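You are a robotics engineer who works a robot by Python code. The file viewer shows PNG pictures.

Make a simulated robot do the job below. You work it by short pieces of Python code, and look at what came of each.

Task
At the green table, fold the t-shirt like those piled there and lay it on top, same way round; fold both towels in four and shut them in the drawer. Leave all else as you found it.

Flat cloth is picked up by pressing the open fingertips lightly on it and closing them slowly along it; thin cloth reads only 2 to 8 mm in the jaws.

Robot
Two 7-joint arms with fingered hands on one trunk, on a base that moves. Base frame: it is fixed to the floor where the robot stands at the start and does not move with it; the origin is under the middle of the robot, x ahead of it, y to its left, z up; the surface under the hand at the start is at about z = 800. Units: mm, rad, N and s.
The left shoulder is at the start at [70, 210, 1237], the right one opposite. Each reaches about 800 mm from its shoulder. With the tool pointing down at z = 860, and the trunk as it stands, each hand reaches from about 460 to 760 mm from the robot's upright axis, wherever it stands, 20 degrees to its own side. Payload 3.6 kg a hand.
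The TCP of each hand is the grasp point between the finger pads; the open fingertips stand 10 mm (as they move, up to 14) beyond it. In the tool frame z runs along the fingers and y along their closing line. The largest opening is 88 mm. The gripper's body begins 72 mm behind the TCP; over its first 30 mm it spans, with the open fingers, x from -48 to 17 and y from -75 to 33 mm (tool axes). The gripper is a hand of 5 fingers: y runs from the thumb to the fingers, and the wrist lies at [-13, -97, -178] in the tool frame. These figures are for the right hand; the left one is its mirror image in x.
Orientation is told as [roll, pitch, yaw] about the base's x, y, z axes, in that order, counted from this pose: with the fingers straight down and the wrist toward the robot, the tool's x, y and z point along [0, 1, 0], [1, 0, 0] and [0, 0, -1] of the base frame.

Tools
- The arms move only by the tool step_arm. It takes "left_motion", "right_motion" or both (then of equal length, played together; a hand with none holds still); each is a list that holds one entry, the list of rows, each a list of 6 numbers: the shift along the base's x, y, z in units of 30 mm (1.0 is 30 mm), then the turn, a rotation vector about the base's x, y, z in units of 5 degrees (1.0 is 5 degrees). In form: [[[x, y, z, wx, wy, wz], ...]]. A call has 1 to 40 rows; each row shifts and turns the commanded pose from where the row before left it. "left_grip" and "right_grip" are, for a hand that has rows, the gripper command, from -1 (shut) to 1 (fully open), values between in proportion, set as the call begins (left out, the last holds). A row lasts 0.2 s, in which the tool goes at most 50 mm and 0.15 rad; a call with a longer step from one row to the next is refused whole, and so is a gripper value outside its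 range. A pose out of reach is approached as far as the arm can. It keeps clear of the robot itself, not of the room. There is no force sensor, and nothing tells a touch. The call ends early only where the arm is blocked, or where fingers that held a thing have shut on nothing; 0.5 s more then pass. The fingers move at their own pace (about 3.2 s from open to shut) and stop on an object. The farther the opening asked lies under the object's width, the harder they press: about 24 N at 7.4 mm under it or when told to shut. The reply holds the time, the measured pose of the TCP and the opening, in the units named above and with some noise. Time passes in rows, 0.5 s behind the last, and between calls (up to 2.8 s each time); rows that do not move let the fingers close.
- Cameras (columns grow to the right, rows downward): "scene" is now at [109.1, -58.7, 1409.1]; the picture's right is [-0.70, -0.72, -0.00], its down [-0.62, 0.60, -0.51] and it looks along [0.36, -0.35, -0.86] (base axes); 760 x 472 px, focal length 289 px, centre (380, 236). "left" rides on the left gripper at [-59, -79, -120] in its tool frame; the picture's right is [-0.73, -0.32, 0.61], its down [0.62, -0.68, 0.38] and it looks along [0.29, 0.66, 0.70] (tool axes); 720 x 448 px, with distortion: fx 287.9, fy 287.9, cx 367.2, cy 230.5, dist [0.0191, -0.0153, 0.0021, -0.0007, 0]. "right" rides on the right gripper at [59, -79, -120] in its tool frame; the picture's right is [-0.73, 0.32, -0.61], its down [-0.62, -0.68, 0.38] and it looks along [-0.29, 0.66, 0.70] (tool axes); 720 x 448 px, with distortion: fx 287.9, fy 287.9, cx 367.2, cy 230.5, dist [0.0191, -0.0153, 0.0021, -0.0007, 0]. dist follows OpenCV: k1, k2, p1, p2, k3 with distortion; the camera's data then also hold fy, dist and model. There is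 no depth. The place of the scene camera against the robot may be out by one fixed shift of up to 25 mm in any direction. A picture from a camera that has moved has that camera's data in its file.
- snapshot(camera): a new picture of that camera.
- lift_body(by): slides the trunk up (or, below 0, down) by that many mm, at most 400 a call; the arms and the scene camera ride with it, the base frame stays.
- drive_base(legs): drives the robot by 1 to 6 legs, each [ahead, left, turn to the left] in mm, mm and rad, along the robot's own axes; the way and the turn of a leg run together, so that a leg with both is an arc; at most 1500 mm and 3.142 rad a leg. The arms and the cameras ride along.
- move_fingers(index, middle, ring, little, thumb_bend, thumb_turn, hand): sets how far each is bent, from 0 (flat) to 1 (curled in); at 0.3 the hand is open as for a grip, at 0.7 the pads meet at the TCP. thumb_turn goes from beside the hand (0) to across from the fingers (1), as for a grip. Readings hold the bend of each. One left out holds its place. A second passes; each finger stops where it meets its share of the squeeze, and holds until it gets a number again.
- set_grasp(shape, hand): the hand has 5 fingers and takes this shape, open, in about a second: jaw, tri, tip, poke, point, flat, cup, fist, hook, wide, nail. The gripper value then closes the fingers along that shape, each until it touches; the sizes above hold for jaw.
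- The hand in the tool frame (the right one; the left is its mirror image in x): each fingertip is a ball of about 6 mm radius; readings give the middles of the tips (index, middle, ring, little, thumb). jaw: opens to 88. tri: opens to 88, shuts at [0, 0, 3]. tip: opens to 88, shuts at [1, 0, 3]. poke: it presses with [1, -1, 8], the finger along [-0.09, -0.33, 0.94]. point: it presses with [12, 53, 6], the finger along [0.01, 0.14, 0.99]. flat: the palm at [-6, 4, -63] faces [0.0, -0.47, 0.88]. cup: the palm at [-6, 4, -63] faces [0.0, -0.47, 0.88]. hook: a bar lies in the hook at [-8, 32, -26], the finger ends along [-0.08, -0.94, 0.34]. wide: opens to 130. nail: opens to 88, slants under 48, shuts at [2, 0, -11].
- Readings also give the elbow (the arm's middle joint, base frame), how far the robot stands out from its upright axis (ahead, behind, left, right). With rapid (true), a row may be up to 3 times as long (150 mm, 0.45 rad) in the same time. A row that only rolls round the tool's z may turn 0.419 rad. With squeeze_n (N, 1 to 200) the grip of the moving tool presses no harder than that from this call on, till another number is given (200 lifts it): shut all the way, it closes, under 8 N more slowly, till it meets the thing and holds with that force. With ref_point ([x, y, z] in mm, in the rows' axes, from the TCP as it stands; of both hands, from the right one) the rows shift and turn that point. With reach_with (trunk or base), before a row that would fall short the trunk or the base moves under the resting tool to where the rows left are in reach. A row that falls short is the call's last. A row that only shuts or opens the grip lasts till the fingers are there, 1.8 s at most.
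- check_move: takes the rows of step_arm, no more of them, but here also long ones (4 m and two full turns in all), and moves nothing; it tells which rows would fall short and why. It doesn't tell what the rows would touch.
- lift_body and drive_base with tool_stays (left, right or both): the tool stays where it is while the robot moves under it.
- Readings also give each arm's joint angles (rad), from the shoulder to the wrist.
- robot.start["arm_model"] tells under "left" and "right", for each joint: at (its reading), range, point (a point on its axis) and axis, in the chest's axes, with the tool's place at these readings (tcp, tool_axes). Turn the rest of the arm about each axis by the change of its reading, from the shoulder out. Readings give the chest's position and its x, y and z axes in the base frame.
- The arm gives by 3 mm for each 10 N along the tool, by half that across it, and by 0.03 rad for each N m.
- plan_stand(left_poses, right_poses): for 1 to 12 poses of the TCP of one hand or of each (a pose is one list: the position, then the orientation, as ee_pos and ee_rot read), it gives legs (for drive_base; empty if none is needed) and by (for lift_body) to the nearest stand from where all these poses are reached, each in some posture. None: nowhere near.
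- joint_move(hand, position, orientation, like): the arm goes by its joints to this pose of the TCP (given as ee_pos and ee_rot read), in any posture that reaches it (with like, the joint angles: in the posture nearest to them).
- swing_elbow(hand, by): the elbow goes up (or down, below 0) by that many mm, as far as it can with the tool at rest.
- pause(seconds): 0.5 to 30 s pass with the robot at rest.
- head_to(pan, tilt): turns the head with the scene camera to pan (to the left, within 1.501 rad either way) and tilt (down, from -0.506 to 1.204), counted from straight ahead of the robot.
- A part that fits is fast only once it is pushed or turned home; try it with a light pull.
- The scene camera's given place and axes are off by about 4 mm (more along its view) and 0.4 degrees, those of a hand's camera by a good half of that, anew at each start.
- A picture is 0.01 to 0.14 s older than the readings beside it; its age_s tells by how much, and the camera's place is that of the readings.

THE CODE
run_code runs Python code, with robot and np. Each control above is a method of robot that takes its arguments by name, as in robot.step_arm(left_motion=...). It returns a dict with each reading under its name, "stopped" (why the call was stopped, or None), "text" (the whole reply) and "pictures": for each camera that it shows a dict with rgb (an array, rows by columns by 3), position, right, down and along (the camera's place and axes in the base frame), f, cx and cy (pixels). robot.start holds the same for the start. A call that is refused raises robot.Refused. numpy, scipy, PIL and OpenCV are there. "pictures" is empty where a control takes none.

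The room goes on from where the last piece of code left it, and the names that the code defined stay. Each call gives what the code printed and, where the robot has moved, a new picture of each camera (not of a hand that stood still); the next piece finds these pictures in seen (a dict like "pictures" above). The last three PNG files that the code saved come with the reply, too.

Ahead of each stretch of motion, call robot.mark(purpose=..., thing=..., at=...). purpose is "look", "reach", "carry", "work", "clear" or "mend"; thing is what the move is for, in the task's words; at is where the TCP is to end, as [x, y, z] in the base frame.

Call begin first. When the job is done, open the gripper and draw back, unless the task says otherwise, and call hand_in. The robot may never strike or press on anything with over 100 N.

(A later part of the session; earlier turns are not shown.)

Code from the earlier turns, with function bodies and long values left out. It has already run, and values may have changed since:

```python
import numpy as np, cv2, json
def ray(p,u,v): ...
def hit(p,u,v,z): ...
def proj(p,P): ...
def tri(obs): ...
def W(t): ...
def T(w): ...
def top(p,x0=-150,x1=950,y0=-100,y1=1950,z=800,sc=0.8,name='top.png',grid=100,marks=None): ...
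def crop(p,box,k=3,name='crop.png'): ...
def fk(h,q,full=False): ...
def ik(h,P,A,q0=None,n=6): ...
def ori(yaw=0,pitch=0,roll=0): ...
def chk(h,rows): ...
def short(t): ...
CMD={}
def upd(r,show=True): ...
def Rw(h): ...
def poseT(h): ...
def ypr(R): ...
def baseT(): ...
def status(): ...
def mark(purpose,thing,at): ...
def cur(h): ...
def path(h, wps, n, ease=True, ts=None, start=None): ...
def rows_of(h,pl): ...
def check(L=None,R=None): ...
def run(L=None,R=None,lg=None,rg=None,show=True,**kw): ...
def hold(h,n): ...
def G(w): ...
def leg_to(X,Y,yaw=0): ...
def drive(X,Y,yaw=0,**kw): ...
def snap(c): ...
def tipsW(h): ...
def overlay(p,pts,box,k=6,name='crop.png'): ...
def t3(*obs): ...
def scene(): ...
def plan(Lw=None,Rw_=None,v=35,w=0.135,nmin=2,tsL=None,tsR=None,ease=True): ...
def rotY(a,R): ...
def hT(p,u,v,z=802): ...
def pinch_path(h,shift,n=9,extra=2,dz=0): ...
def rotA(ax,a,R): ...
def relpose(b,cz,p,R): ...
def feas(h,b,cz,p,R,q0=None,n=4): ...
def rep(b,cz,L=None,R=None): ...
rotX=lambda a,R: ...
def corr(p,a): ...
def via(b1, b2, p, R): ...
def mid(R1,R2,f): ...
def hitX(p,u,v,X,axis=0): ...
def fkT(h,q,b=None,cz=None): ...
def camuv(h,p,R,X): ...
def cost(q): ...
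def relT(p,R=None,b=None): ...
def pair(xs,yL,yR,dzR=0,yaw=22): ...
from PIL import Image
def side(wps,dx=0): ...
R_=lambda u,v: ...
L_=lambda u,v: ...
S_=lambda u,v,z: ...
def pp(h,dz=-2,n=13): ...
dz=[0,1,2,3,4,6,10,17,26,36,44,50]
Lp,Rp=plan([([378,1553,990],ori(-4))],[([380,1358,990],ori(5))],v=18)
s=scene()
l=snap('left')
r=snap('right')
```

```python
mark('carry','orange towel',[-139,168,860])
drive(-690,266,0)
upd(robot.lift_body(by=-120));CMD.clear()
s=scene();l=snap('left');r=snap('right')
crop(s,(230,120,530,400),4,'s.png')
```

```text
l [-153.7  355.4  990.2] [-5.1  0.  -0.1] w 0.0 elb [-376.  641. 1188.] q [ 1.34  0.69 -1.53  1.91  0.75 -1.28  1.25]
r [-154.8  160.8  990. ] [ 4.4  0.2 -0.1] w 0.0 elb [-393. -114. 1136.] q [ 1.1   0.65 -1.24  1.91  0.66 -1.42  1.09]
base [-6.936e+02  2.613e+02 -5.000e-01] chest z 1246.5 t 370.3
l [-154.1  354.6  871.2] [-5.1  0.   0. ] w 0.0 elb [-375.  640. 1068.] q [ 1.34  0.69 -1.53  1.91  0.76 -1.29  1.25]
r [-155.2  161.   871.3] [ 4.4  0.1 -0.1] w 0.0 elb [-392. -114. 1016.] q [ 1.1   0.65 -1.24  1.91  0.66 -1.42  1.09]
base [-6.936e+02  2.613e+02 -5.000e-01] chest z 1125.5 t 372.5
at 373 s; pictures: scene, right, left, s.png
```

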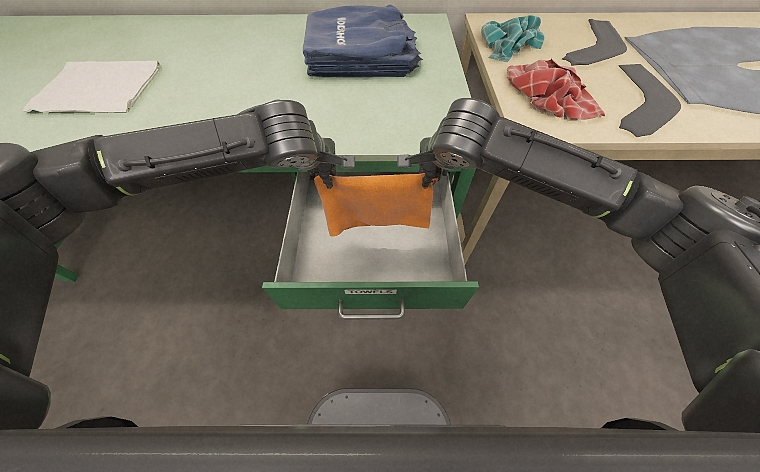

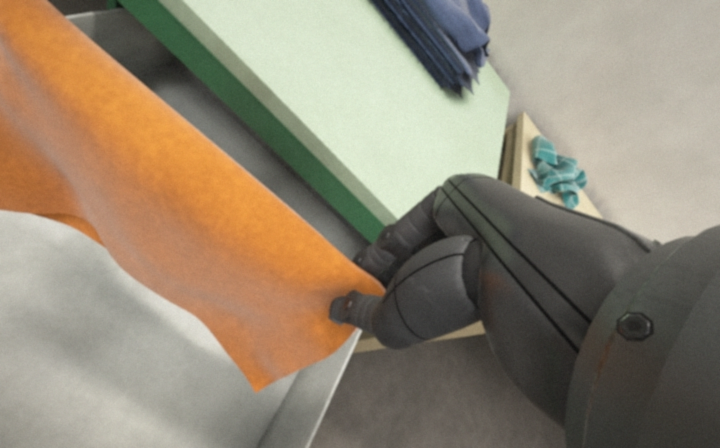

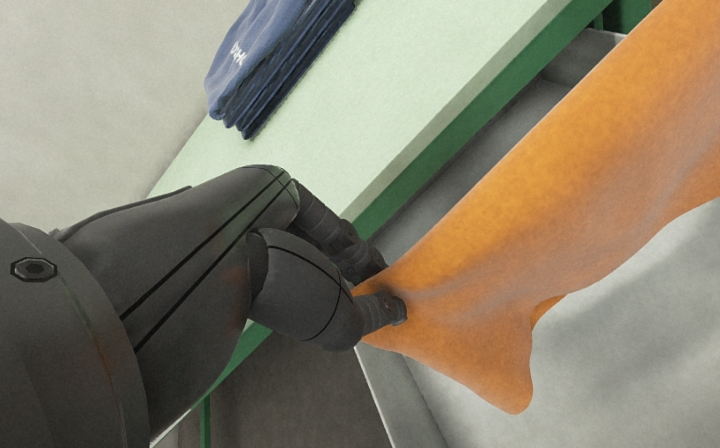

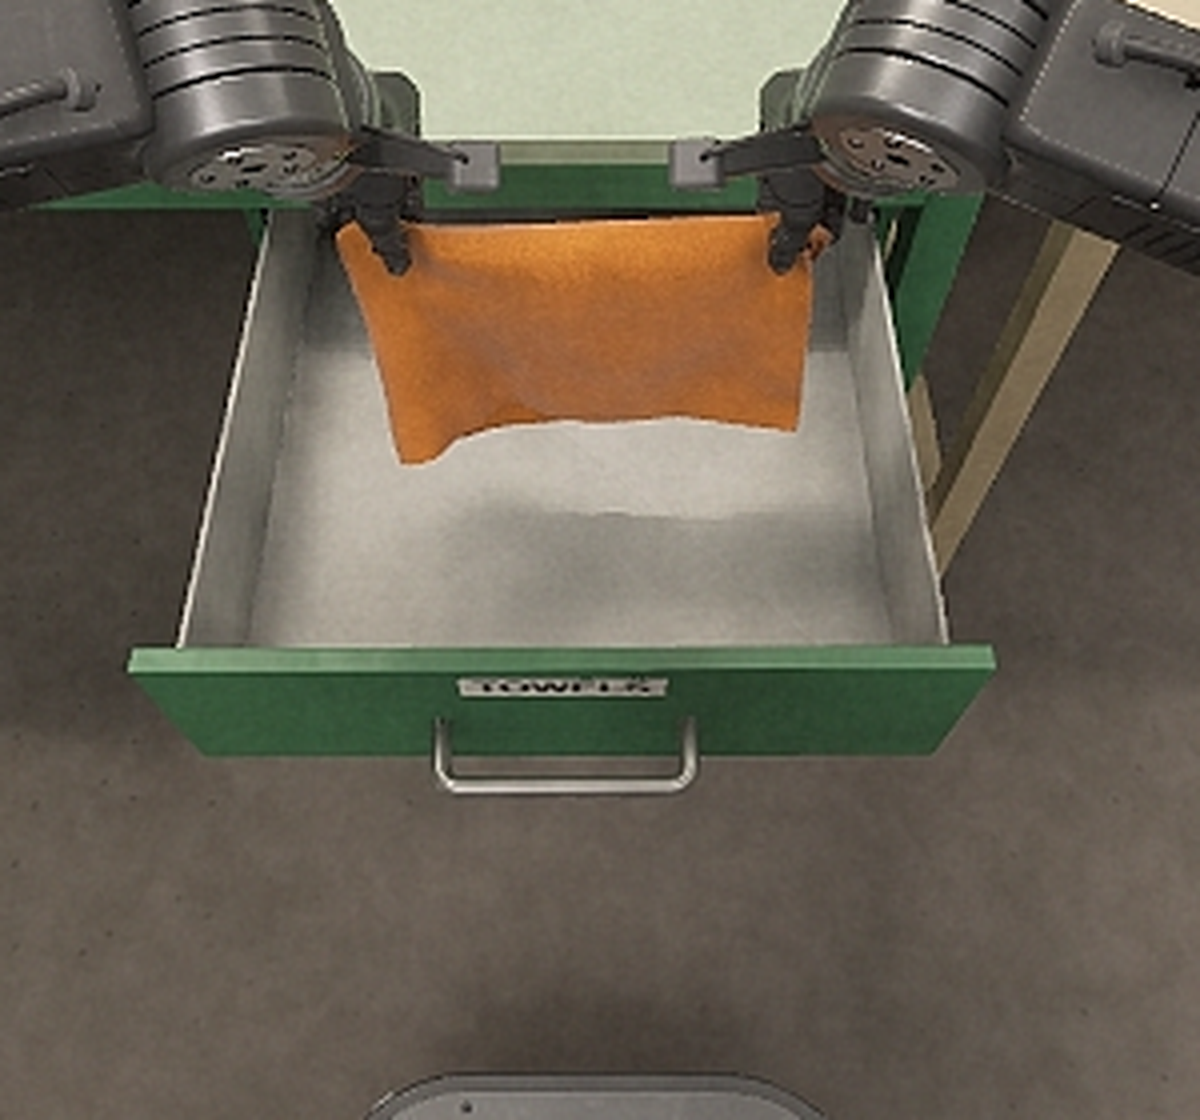

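```python
t3((s,230+408/4,120+462/4),(l,519,411));t3((s,230+797/4,120+431/4),(r,257,390))
S_=lambda u,v,z:hT(s,230+u/4,120+v/4,z).round()
print('front',S_(132,650,733),S_(992,647,733),'floor',S_(247,648,612),S_(897,646,612),S_(303,352,612),S_(850,352,612))
def lay(wps,yL,yR):
    return [([x,yL,z],ori(-5,p)) for x,z,p in wps],[([x,yR,z],ori(5,p)) for x,z,p in wps]
Lw,Rw_=lay([(-250,825,0),(-285,770,0)],365,171)
Lp1,Rp1=plan(Lw,Rw_,v=24);print(len(Lp1));check(Lp1,Rp1)
for z,x,p in ((640,-98,22),(640,-98,15)): rep(baseT(),1125,L=([x,365,z],ori(-5,p)),R=([x,171,z],ori(5,p)))
print(robot.start['arm_model']['right'])
```

```text
[-221.1  356.5  761.4] [0.5 0.5]
[-199.8  140.4  757.2] [2.1 2.1]
front [-320.  499.  733.] [-322.   44.  733.] floor [-266.  478.  612.] [-268.   60.  612.] [-26. 473. 612.] [-29.  60. 612.]
9
every row is in reach
l [-98 365 640] err 0 d 585 elbz 959 [ 0.98  0.16 -1.32  0.66  0.95 -0.97  0.5 ]
r [-98 171 640] err 0 d 590 elbz 963 [ 0.99  0.09 -1.34  0.58  0.98 -0.95  0.48]
l [-98 365 640] err 0 d 566 elbz 939 [ 0.88  0.25 -1.21  0.88  0.71 -0.95  0.63]
r [-98 171 640] err 0 d 571 elbz 942 [ 0.9   0.19 -1.23  0.83  0.72 -0.93  0.63]
{'at': [-0.85923, 0.86115, 0.49794, 1.93452, 0.98611, -0.673, -0.03351], 'range': [[-1.15192, 2.96706], [-0.40143, 2.56563], [-2.56563, 2.56563], [0.03491, 2.51327], [-2.86234, 2.86234], [-1.41372, 1.41372], [-3.00197, 3.00197]], 'point': [[69.0, -140.0, 0.5], [69.0, -208.0, 0.6], [23.6, -277.9, -38.5], [-57.6, -450.0, -142.1], [28.0, -475.9, -181.2], [219.8, -480.1, -230.4], [252.9, -480.2, -274.3]], 'axis': [[0.0, -1.0, 0.0019], [-0.6537, 0.0014, 0.7568], [-0.4931, -0.7594, -0.4245], [0.1922, -0.571, 0.7982], [0.9684, -0.0213, -0.2485], [-0.0264, -0.9995, -0.0172], [0.6027, -0.0022, -0.798]], 'slides': [False, False, False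, False, False, False, False], 'tcp': [316.9, -468.0, -408.2], 'tool_axes': [[-0.0003, 1.0, -0.003], [1.0, 0.0003, 0.0011], [0.0011, -0.003, -1.0]]}
at 374 s; pictures: scene
```

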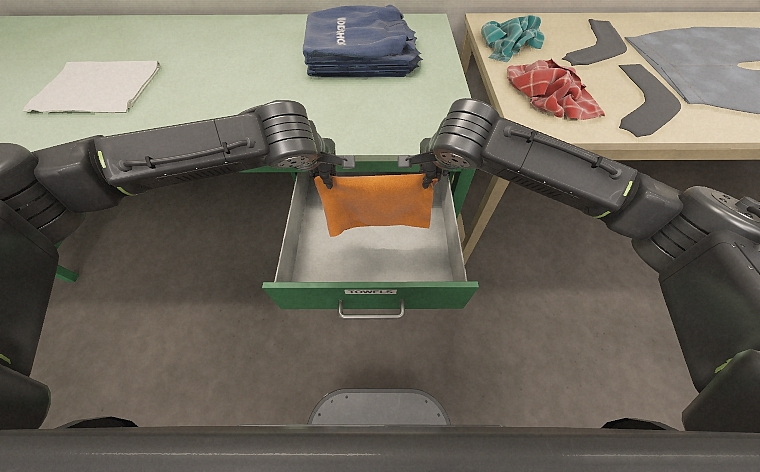

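```python
for p in (30,24,18):
    Lw,Rw_=lay([(-245,815,p*0.35),(-280,760,p),(-245,738,p),(-200,722,p),(-150,686,p),(-103,641,20)],365,171)
    ts=[0.24,0.42,0.54,0.66,0.81,1]
    Lp=path('left',Lw,24,ts=ts);Rp=path('right',Rw_,24,ts=ts);print(p);check(Lp,Rp)
```

```text
30
every row is in reach
24
every row is in reach
18
every row is in reach
at 374 s; pictures: scene
```

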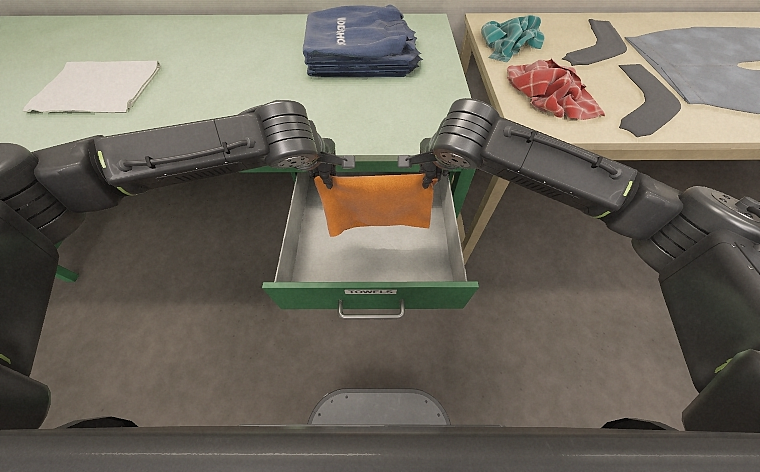

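```python
mark('carry','orange towel',[-268,171,768])
Lw,Rw_=lay([(-235,825,14),(-268,768,32)],365,171)
Lp,Rp=plan(Lw,Rw_,v=22,w=0.09)
if check(Lp,Rp): run(Lp,Rp)
s=scene();l=snap('left');r=snap('right')
crop(s,(230,120,530,400),4,'s.png')
```

```text
every row is in reach
l [-268.2  365.1  767.1] [-5.1 31.8 -0.2] w 0.0 elb [-367.  629. 1074.] q [ 1.4   0.64 -1.87  1.84  1.23 -1.2   1.22]
r [-267.5  170.8  767. ] [ 5.2 31.8  0.2] w 0.0 elb [-363.  -97. 1070.] q [ 1.39  0.58 -1.85  1.81  1.23 -1.21  1.22]
base [-6.936e+02  2.613e+02 -5.000e-01] chest z 1126.2 t 376.9
at 377 s; pictures: scene, right, left, s.png
```

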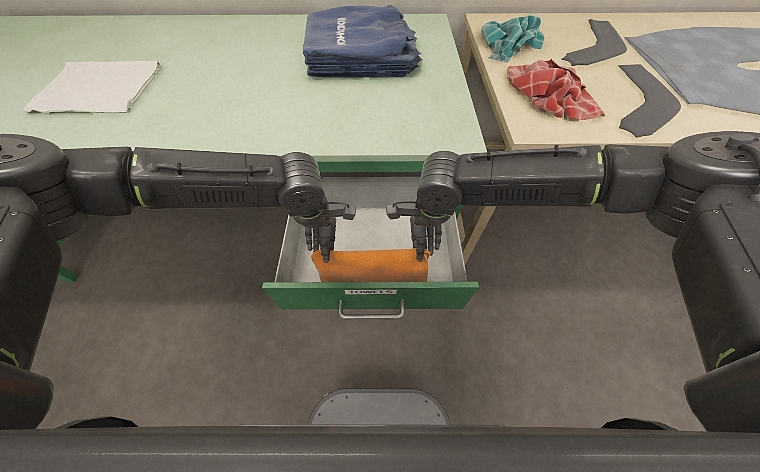

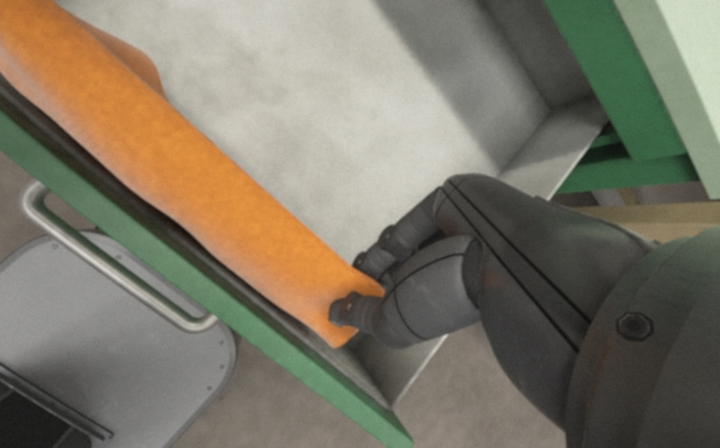

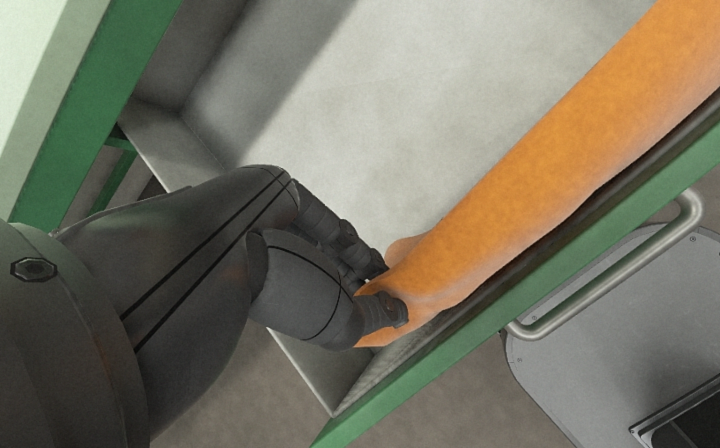

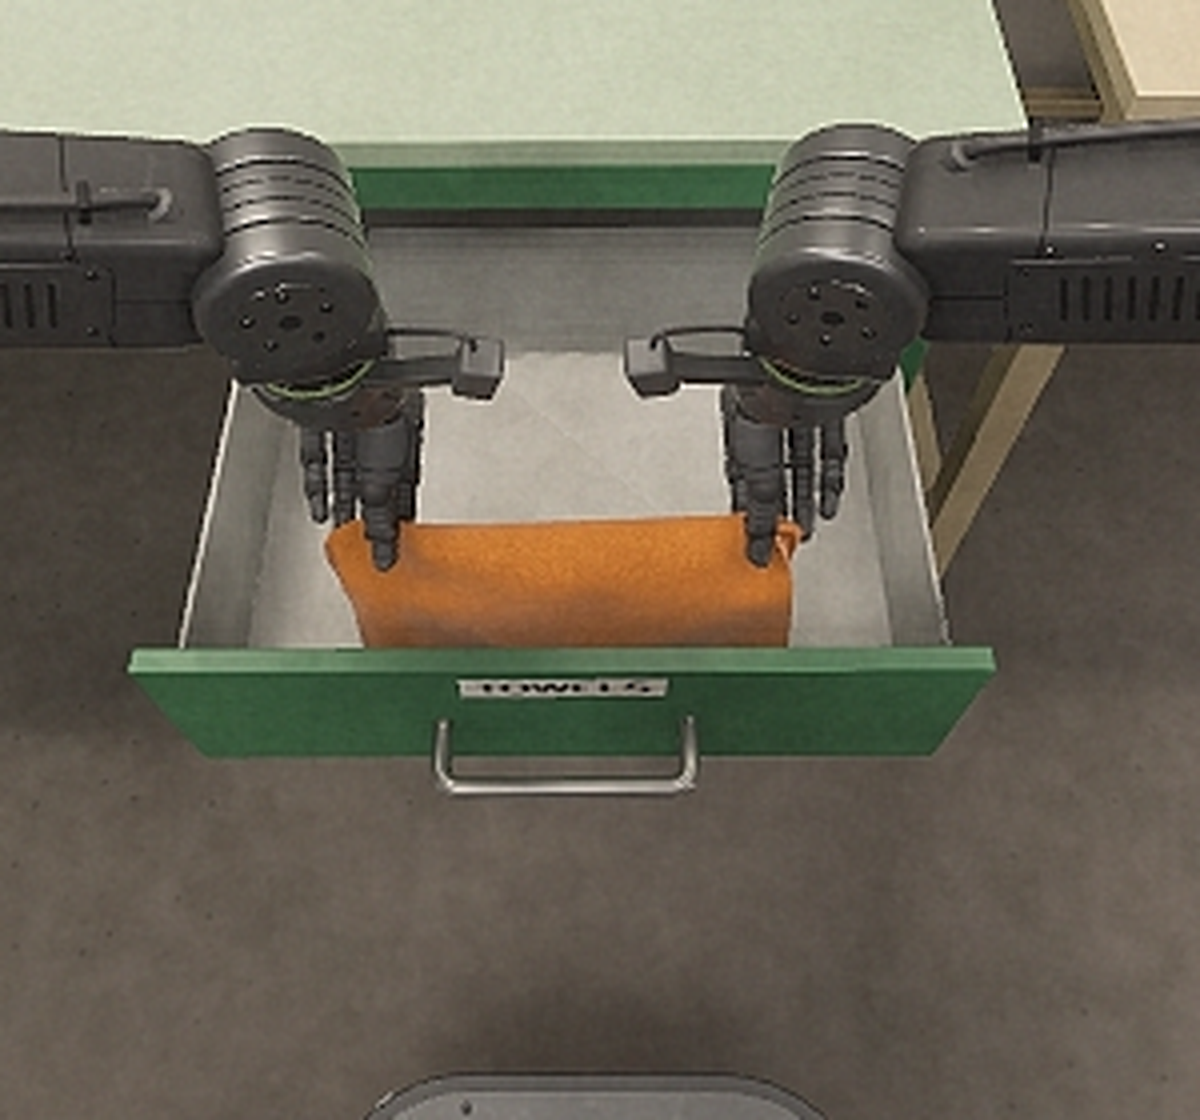

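```python
t3((l,388,250),(r,162,90));t3((l,397,241),(r,152,62));t3((l,388,256),(r,155,65))
print(np.round(T(l['position'])),np.round(T(r['position'])))
for z in (630,640,650): print(hT(l,388,250,z).round(),hT(r,162,90,z).round(),hT(r,152,62,z).round(),hT(r,100,30,z).round(),hT(l,432,230,z).round())
```

```text
[-232.6  422.2  490.2] [8.3 8.3]
[-243.4  369.2  642.8] [0.1 0.1]
[-235.4  411.6  554.9] [2.7 2.7]
[-277.  307.  911.] [-277.  229.  911.]
[-242.  385.  630.] [-253.  356.  630.] [-242.  376.  630.] [-252.  413.  630.] [-258.  340.  630.]
[-243.  383.  640.] [-254.  352.  640.] [-243.  371.  640.] [-253.  407.  640.] [-258.  338.  640.]
[-244.  380.  650.] [-254.  347.  650.] [-244.  365.  650.] [-254.  400.  650.] [-259.  337.  650.]
at 377 s; pictures: none, as the robot has not moved
```

```python
mark('carry','orange towel',[-101,171,637])
Lw,Rw_=lay([(-235,745,32),(-195,731,32),(-148,690,29),(-101,637,21)],365,171)
Lp,Rp=plan(Lw,Rw_,v=19,w=0.09);print(len(Lp))
if check(Lp,Rp): run(Lp,Rp)
s=scene();l=snap('left');r=snap('right')
crop(s,(270,160,490,320),5,'s.png')
```

```text
16
every row is in reach
l [-100.8  365.2  637.2] [-5.1 21.3  0.1] w 0.0 elb [-351.  497.  988.] q [ 1.12  0.18 -1.79  0.7   1.31 -0.81  0.62]
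r [-100.7  170.5  636.5] [ 5.1 21.1  0.2] w 0.0 elb [-355.   41.  984.] q [ 1.11  0.12 -1.77  0.64  1.3  -0.82  0.6 ]
base [-6.936e+02  2.613e+02 -5.000e-01] chest z 1126.4 t 380.6
at 381 s; pictures: scene, right, left, s.png
```

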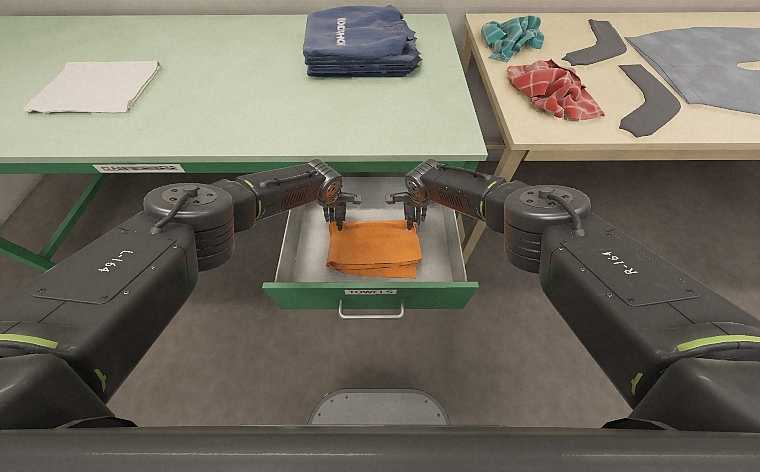

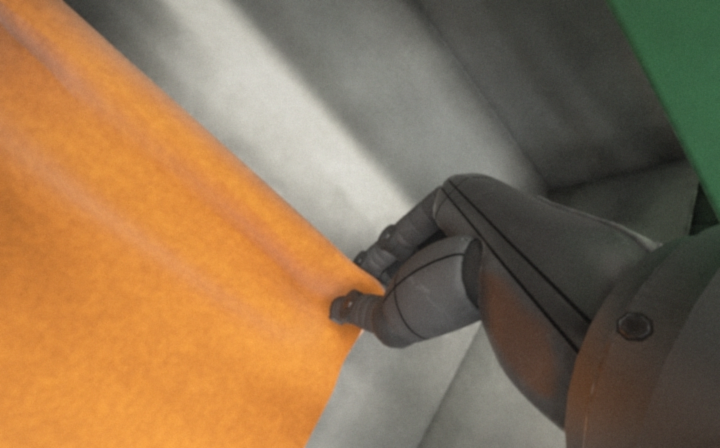

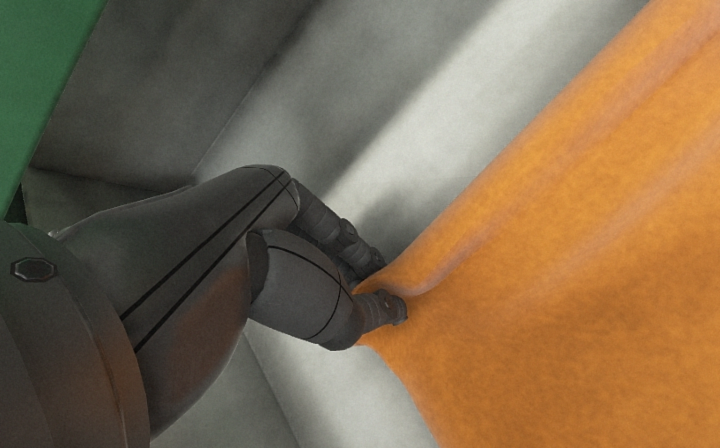

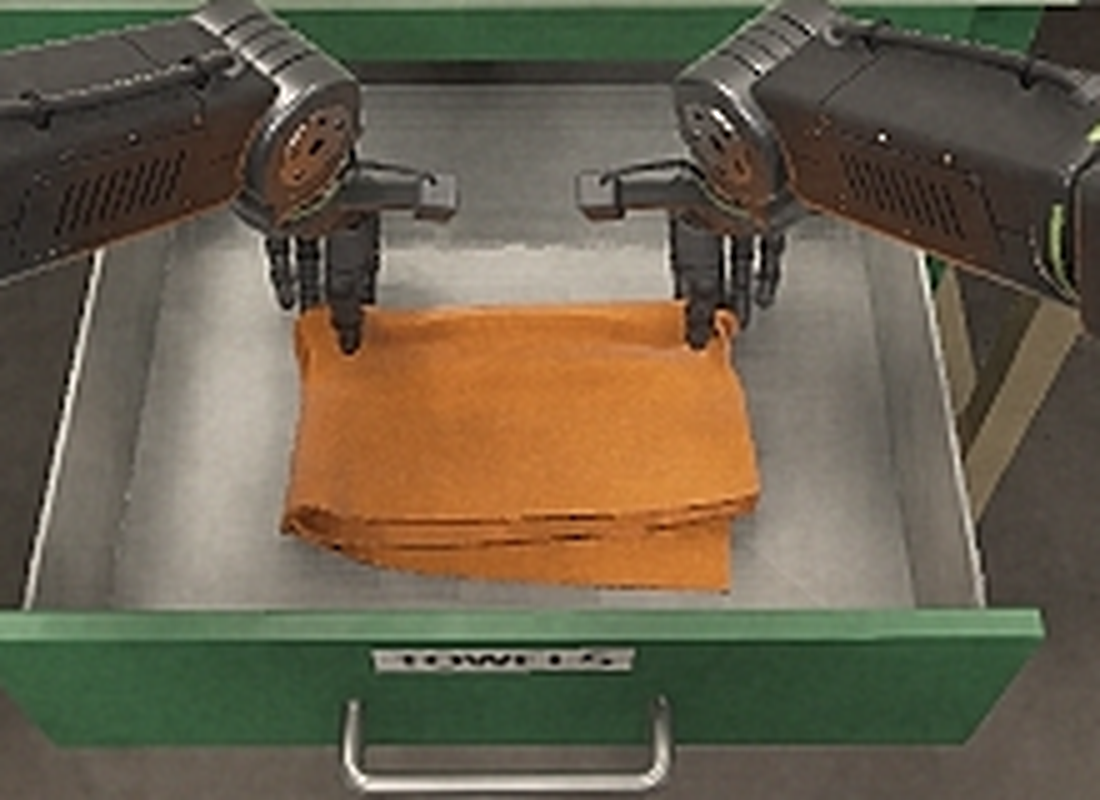

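```python
a=top(s,-300,-40,100,440,z=616,sc=3,grid=50,name=None);b_=top(s,-300,-40,100,440,z=632,sc=3,grid=50,name=None)
Image.fromarray(np.vstack([a,b_])).save('top.png')
print(T(tipsW('left')).round(1),T(tipsW('right')).round(1))
crop(s,(315,210,435,290),10,'s.png')
```

```text
[[-100.5  360.4  633.8]
 [-101.6  374.8  633.9]
 [-100.2  387.9  637.8]
 [ -94.4  399.7  646.4]
 [-116.1  363.2  639.9]] [[-100.   176.6  631.7]
 [-101.4  160.2  633.4]
 [-100.2  148.   636.1]
 [ -93.8  135.6  645.9]
 [-114.3  173.   638.4]]
at 381 s; pictures: top.png, s.png
```

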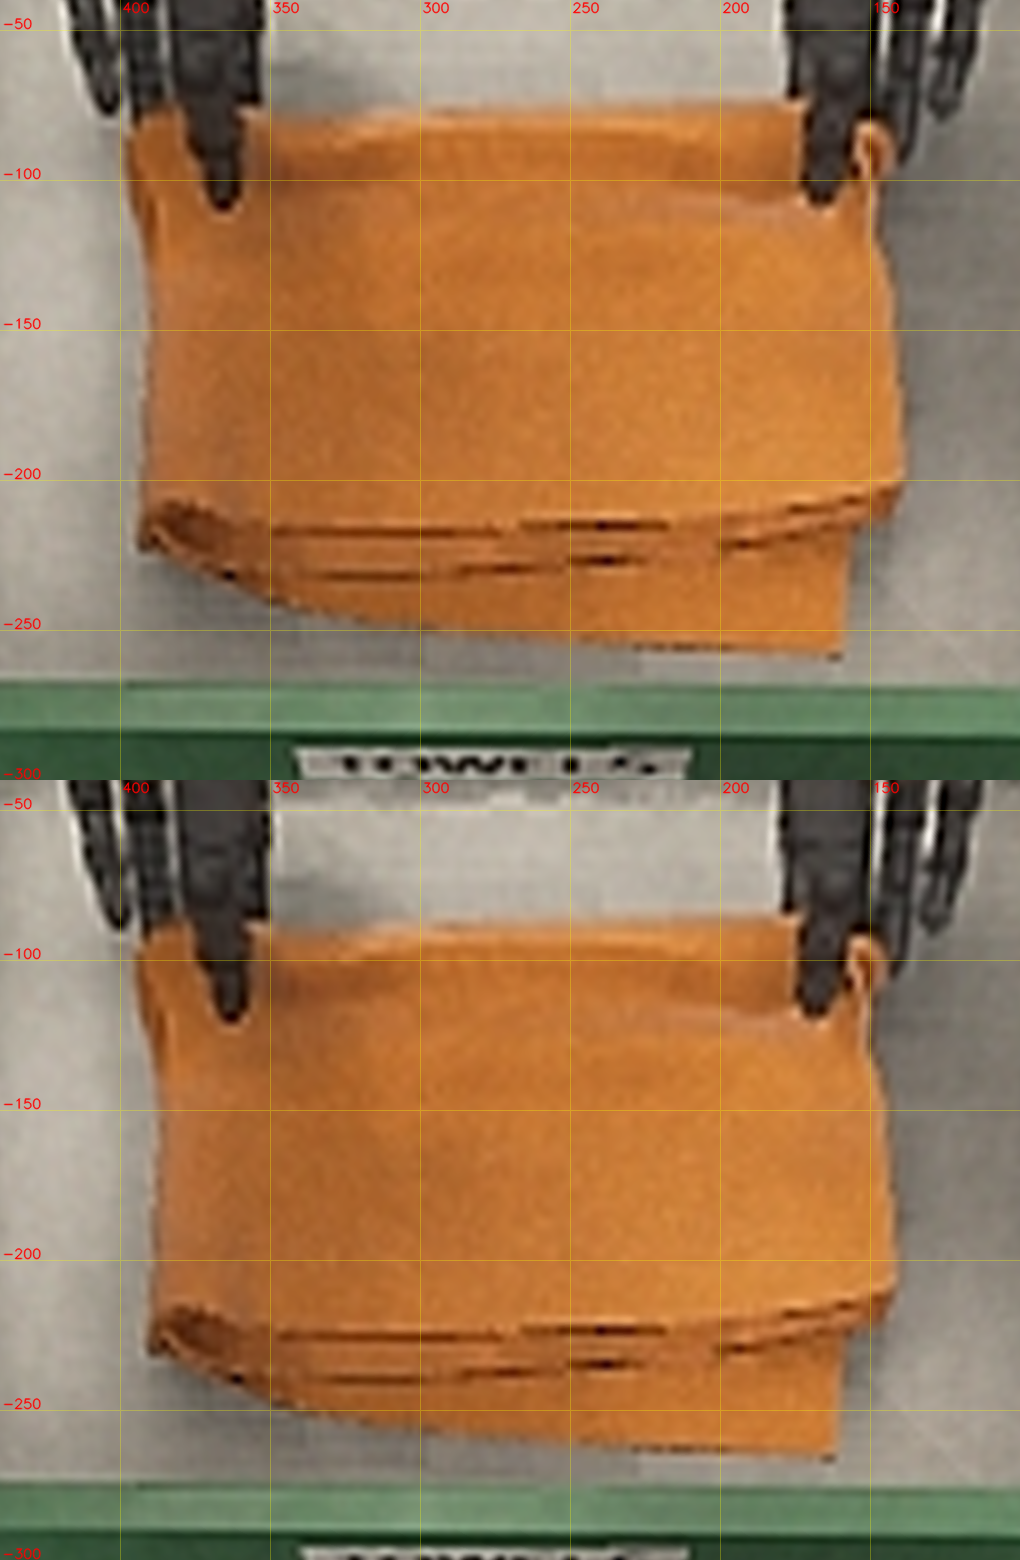

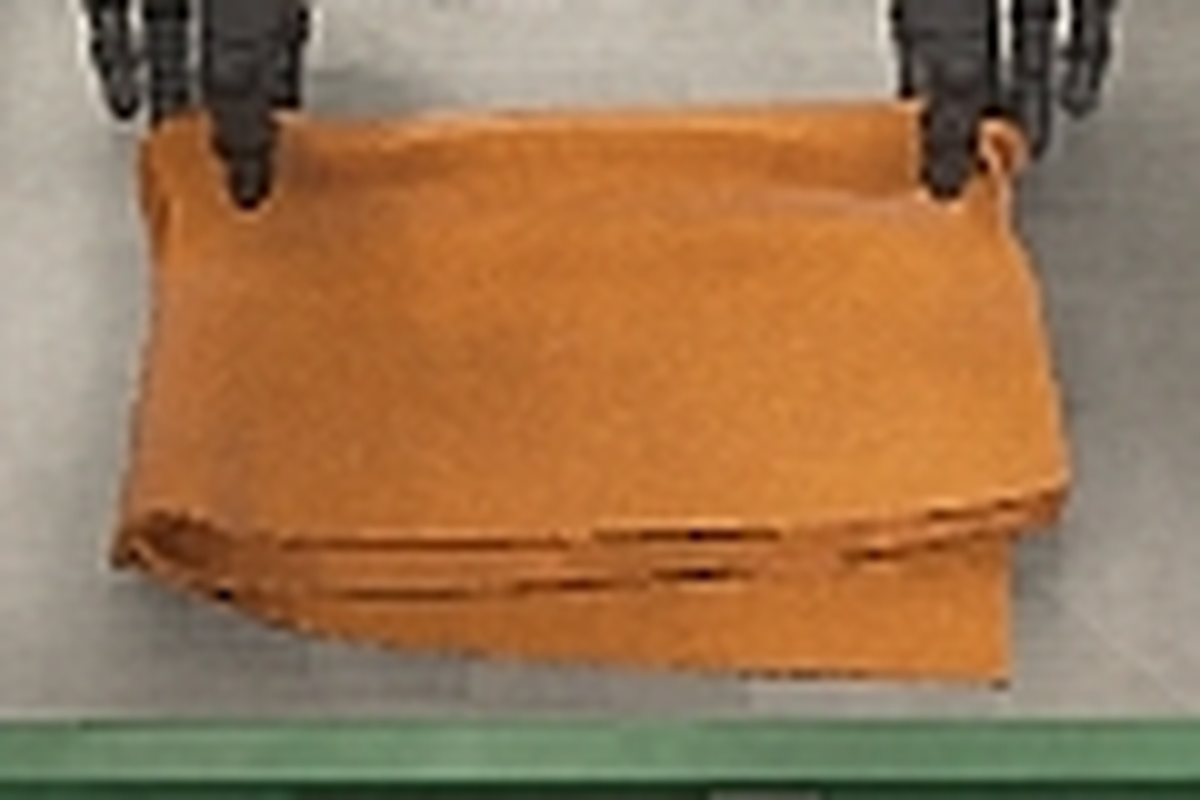

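```python
def hitY(p,u,v,Y):
    a=hT(p,u,v,0.);c=T(p['position']);return c+(a-c)*(Y-c[1])/(a[1]-c[1])
for uv in ((193,178),(270,385),(297,444)): print('L',hitY(l,*uv,477).round(1))
for uv in ((545,192),(421,445),(470,345)): print('R',hitY(r,*uv,59).round(1))
print(hitX(l,193,178,103),hitX(r,545,192,103))
crop(l,(100,100,400,448),3,'l.png');crop(r,(380,100,680,448),3,'r.png')
```

```text
L [135.2 477.  591.4]
L [-96.1 477.  620.7]
L [-135.4  477.   622. ]
R [105.3  59.  606.3]
R [-142.9   59.   610.6]
R [-69.1  59.  609.5]
[103.         457.00468732 613.50690968] [103.          60.62273725 607.97220369]
at 381 s; pictures: l.png, r.png
```

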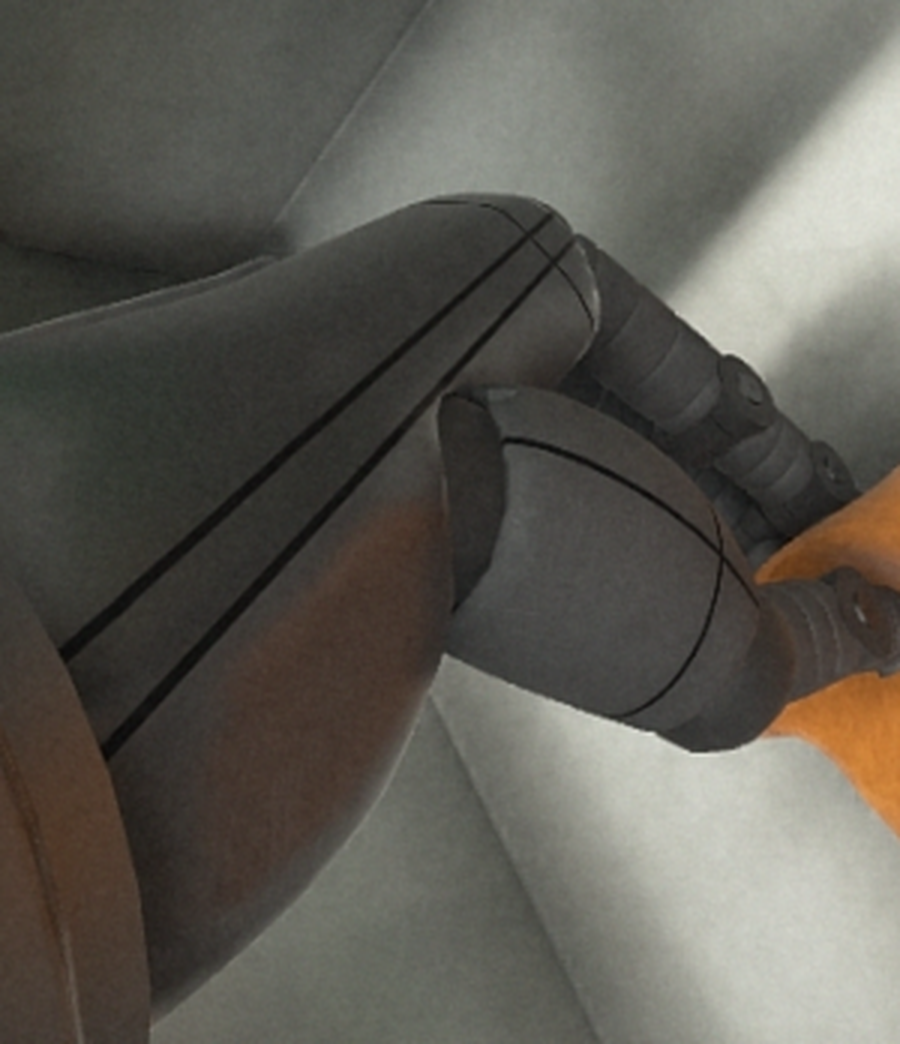

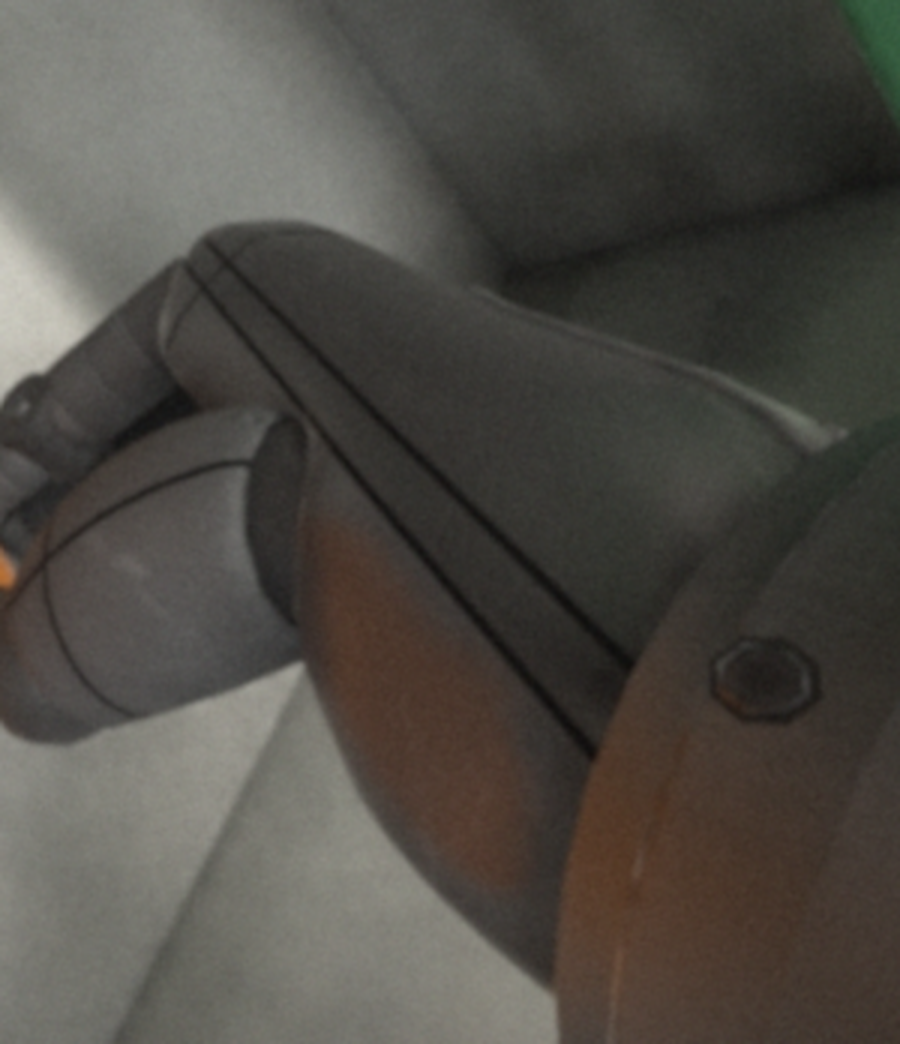

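```python
mark('mend','orange towel',[-262,196,660])
pl,Rl=cur('left');Rp_=ori(-15,20)
Lw=[(pl+[0,0,6],None),(pl+[-8,0,40],None),([-200,290,690],ori(-12,20)),([-264,200,662],Rp_)]
Lp=path('left',Lw,18,ease=False,ts=[0.22,0.39,0.7,1])
if check(Lp,None): run(Lp,None,lg=G(24))
print(T(tipsW('left')).round(1))
s=scene();l=snap('left');r=snap('right')
crop(s,(270,160,490,320),5,'s.png');top(l,-300,-40,100,440,z=617,sc=3,grid=50);
```

```text
every row is in reach
l [-264.3  200.1  661.7] [-14.6  20.2   0.1] w 17.6 elb [-347.  474.  996.] q [ 1.16  0.11 -1.93  1.41  0.88 -1.05  1.36]
r [-100.7  170.1  636.1] [ 5.1 21.   0.2] w 0.0 elb [-356.   42.  985.] q [ 1.11  0.12 -1.77  0.63  1.31 -0.81  0.6 ]
base [-6.936e+02  2.613e+02 -5.000e-01] chest z 1127.3 t 385.4
[[-250.8  190.9  651.7]
 [-248.6  205.   653.1]
 [-247.5  218.7  657.6]
 [-240.   230.5  667. ]
 [-276.9  202.9  664. ]]
at 385 s; pictures: scene, left, s.png, top.png
```

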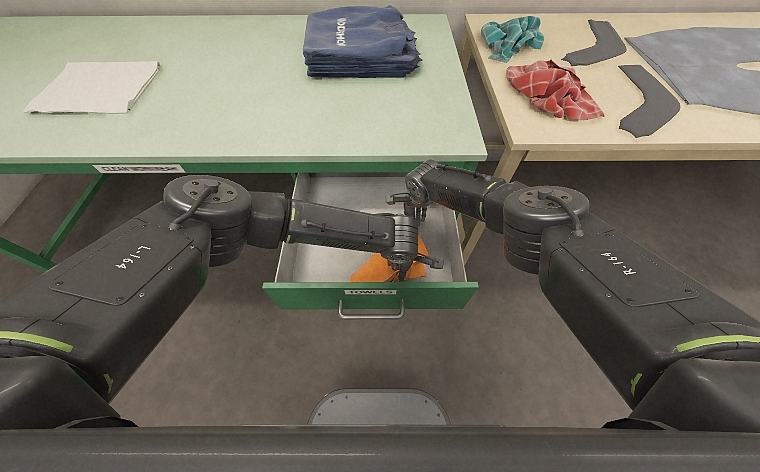

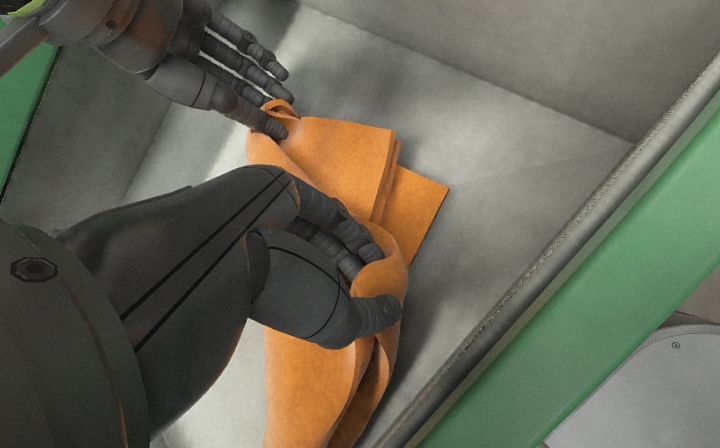

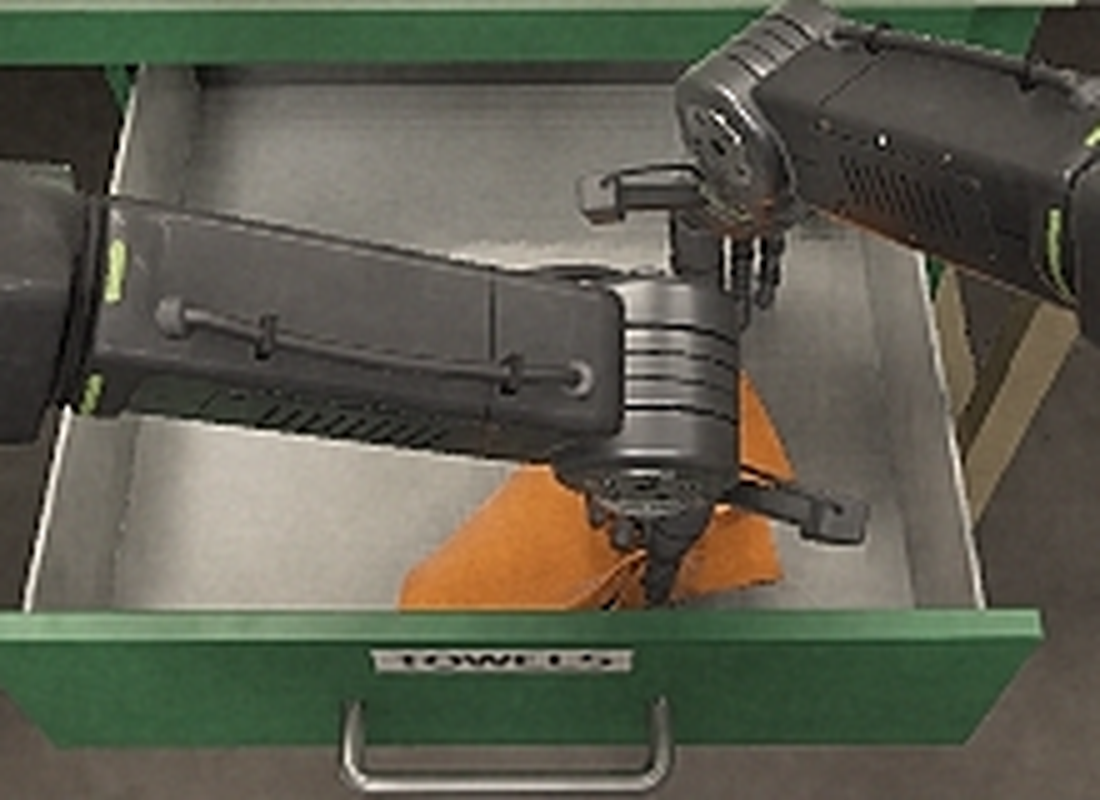

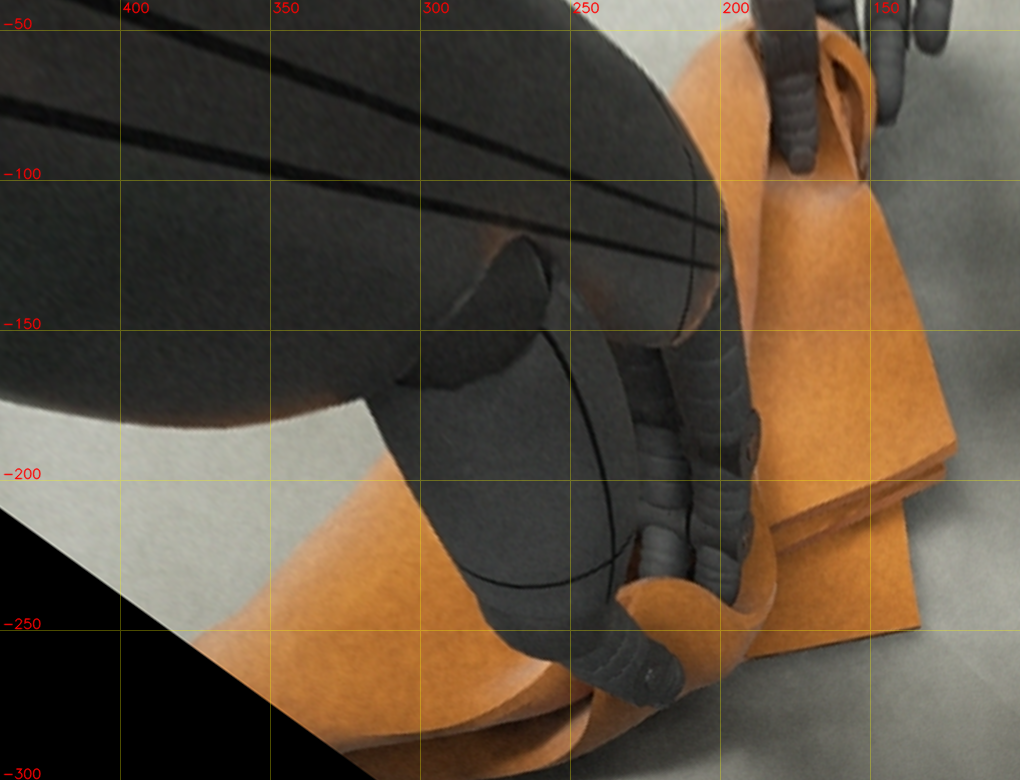

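```python
crop(l,(230,70,470,270),6,'l.png');crop(l,(250,200,470,448),5,'l2.png');Image.fromarray(r['rgb']).resize((1440,896)).save('r.png')
```

```text
at 385 s; pictures: l.png, l2.png, r.png
```

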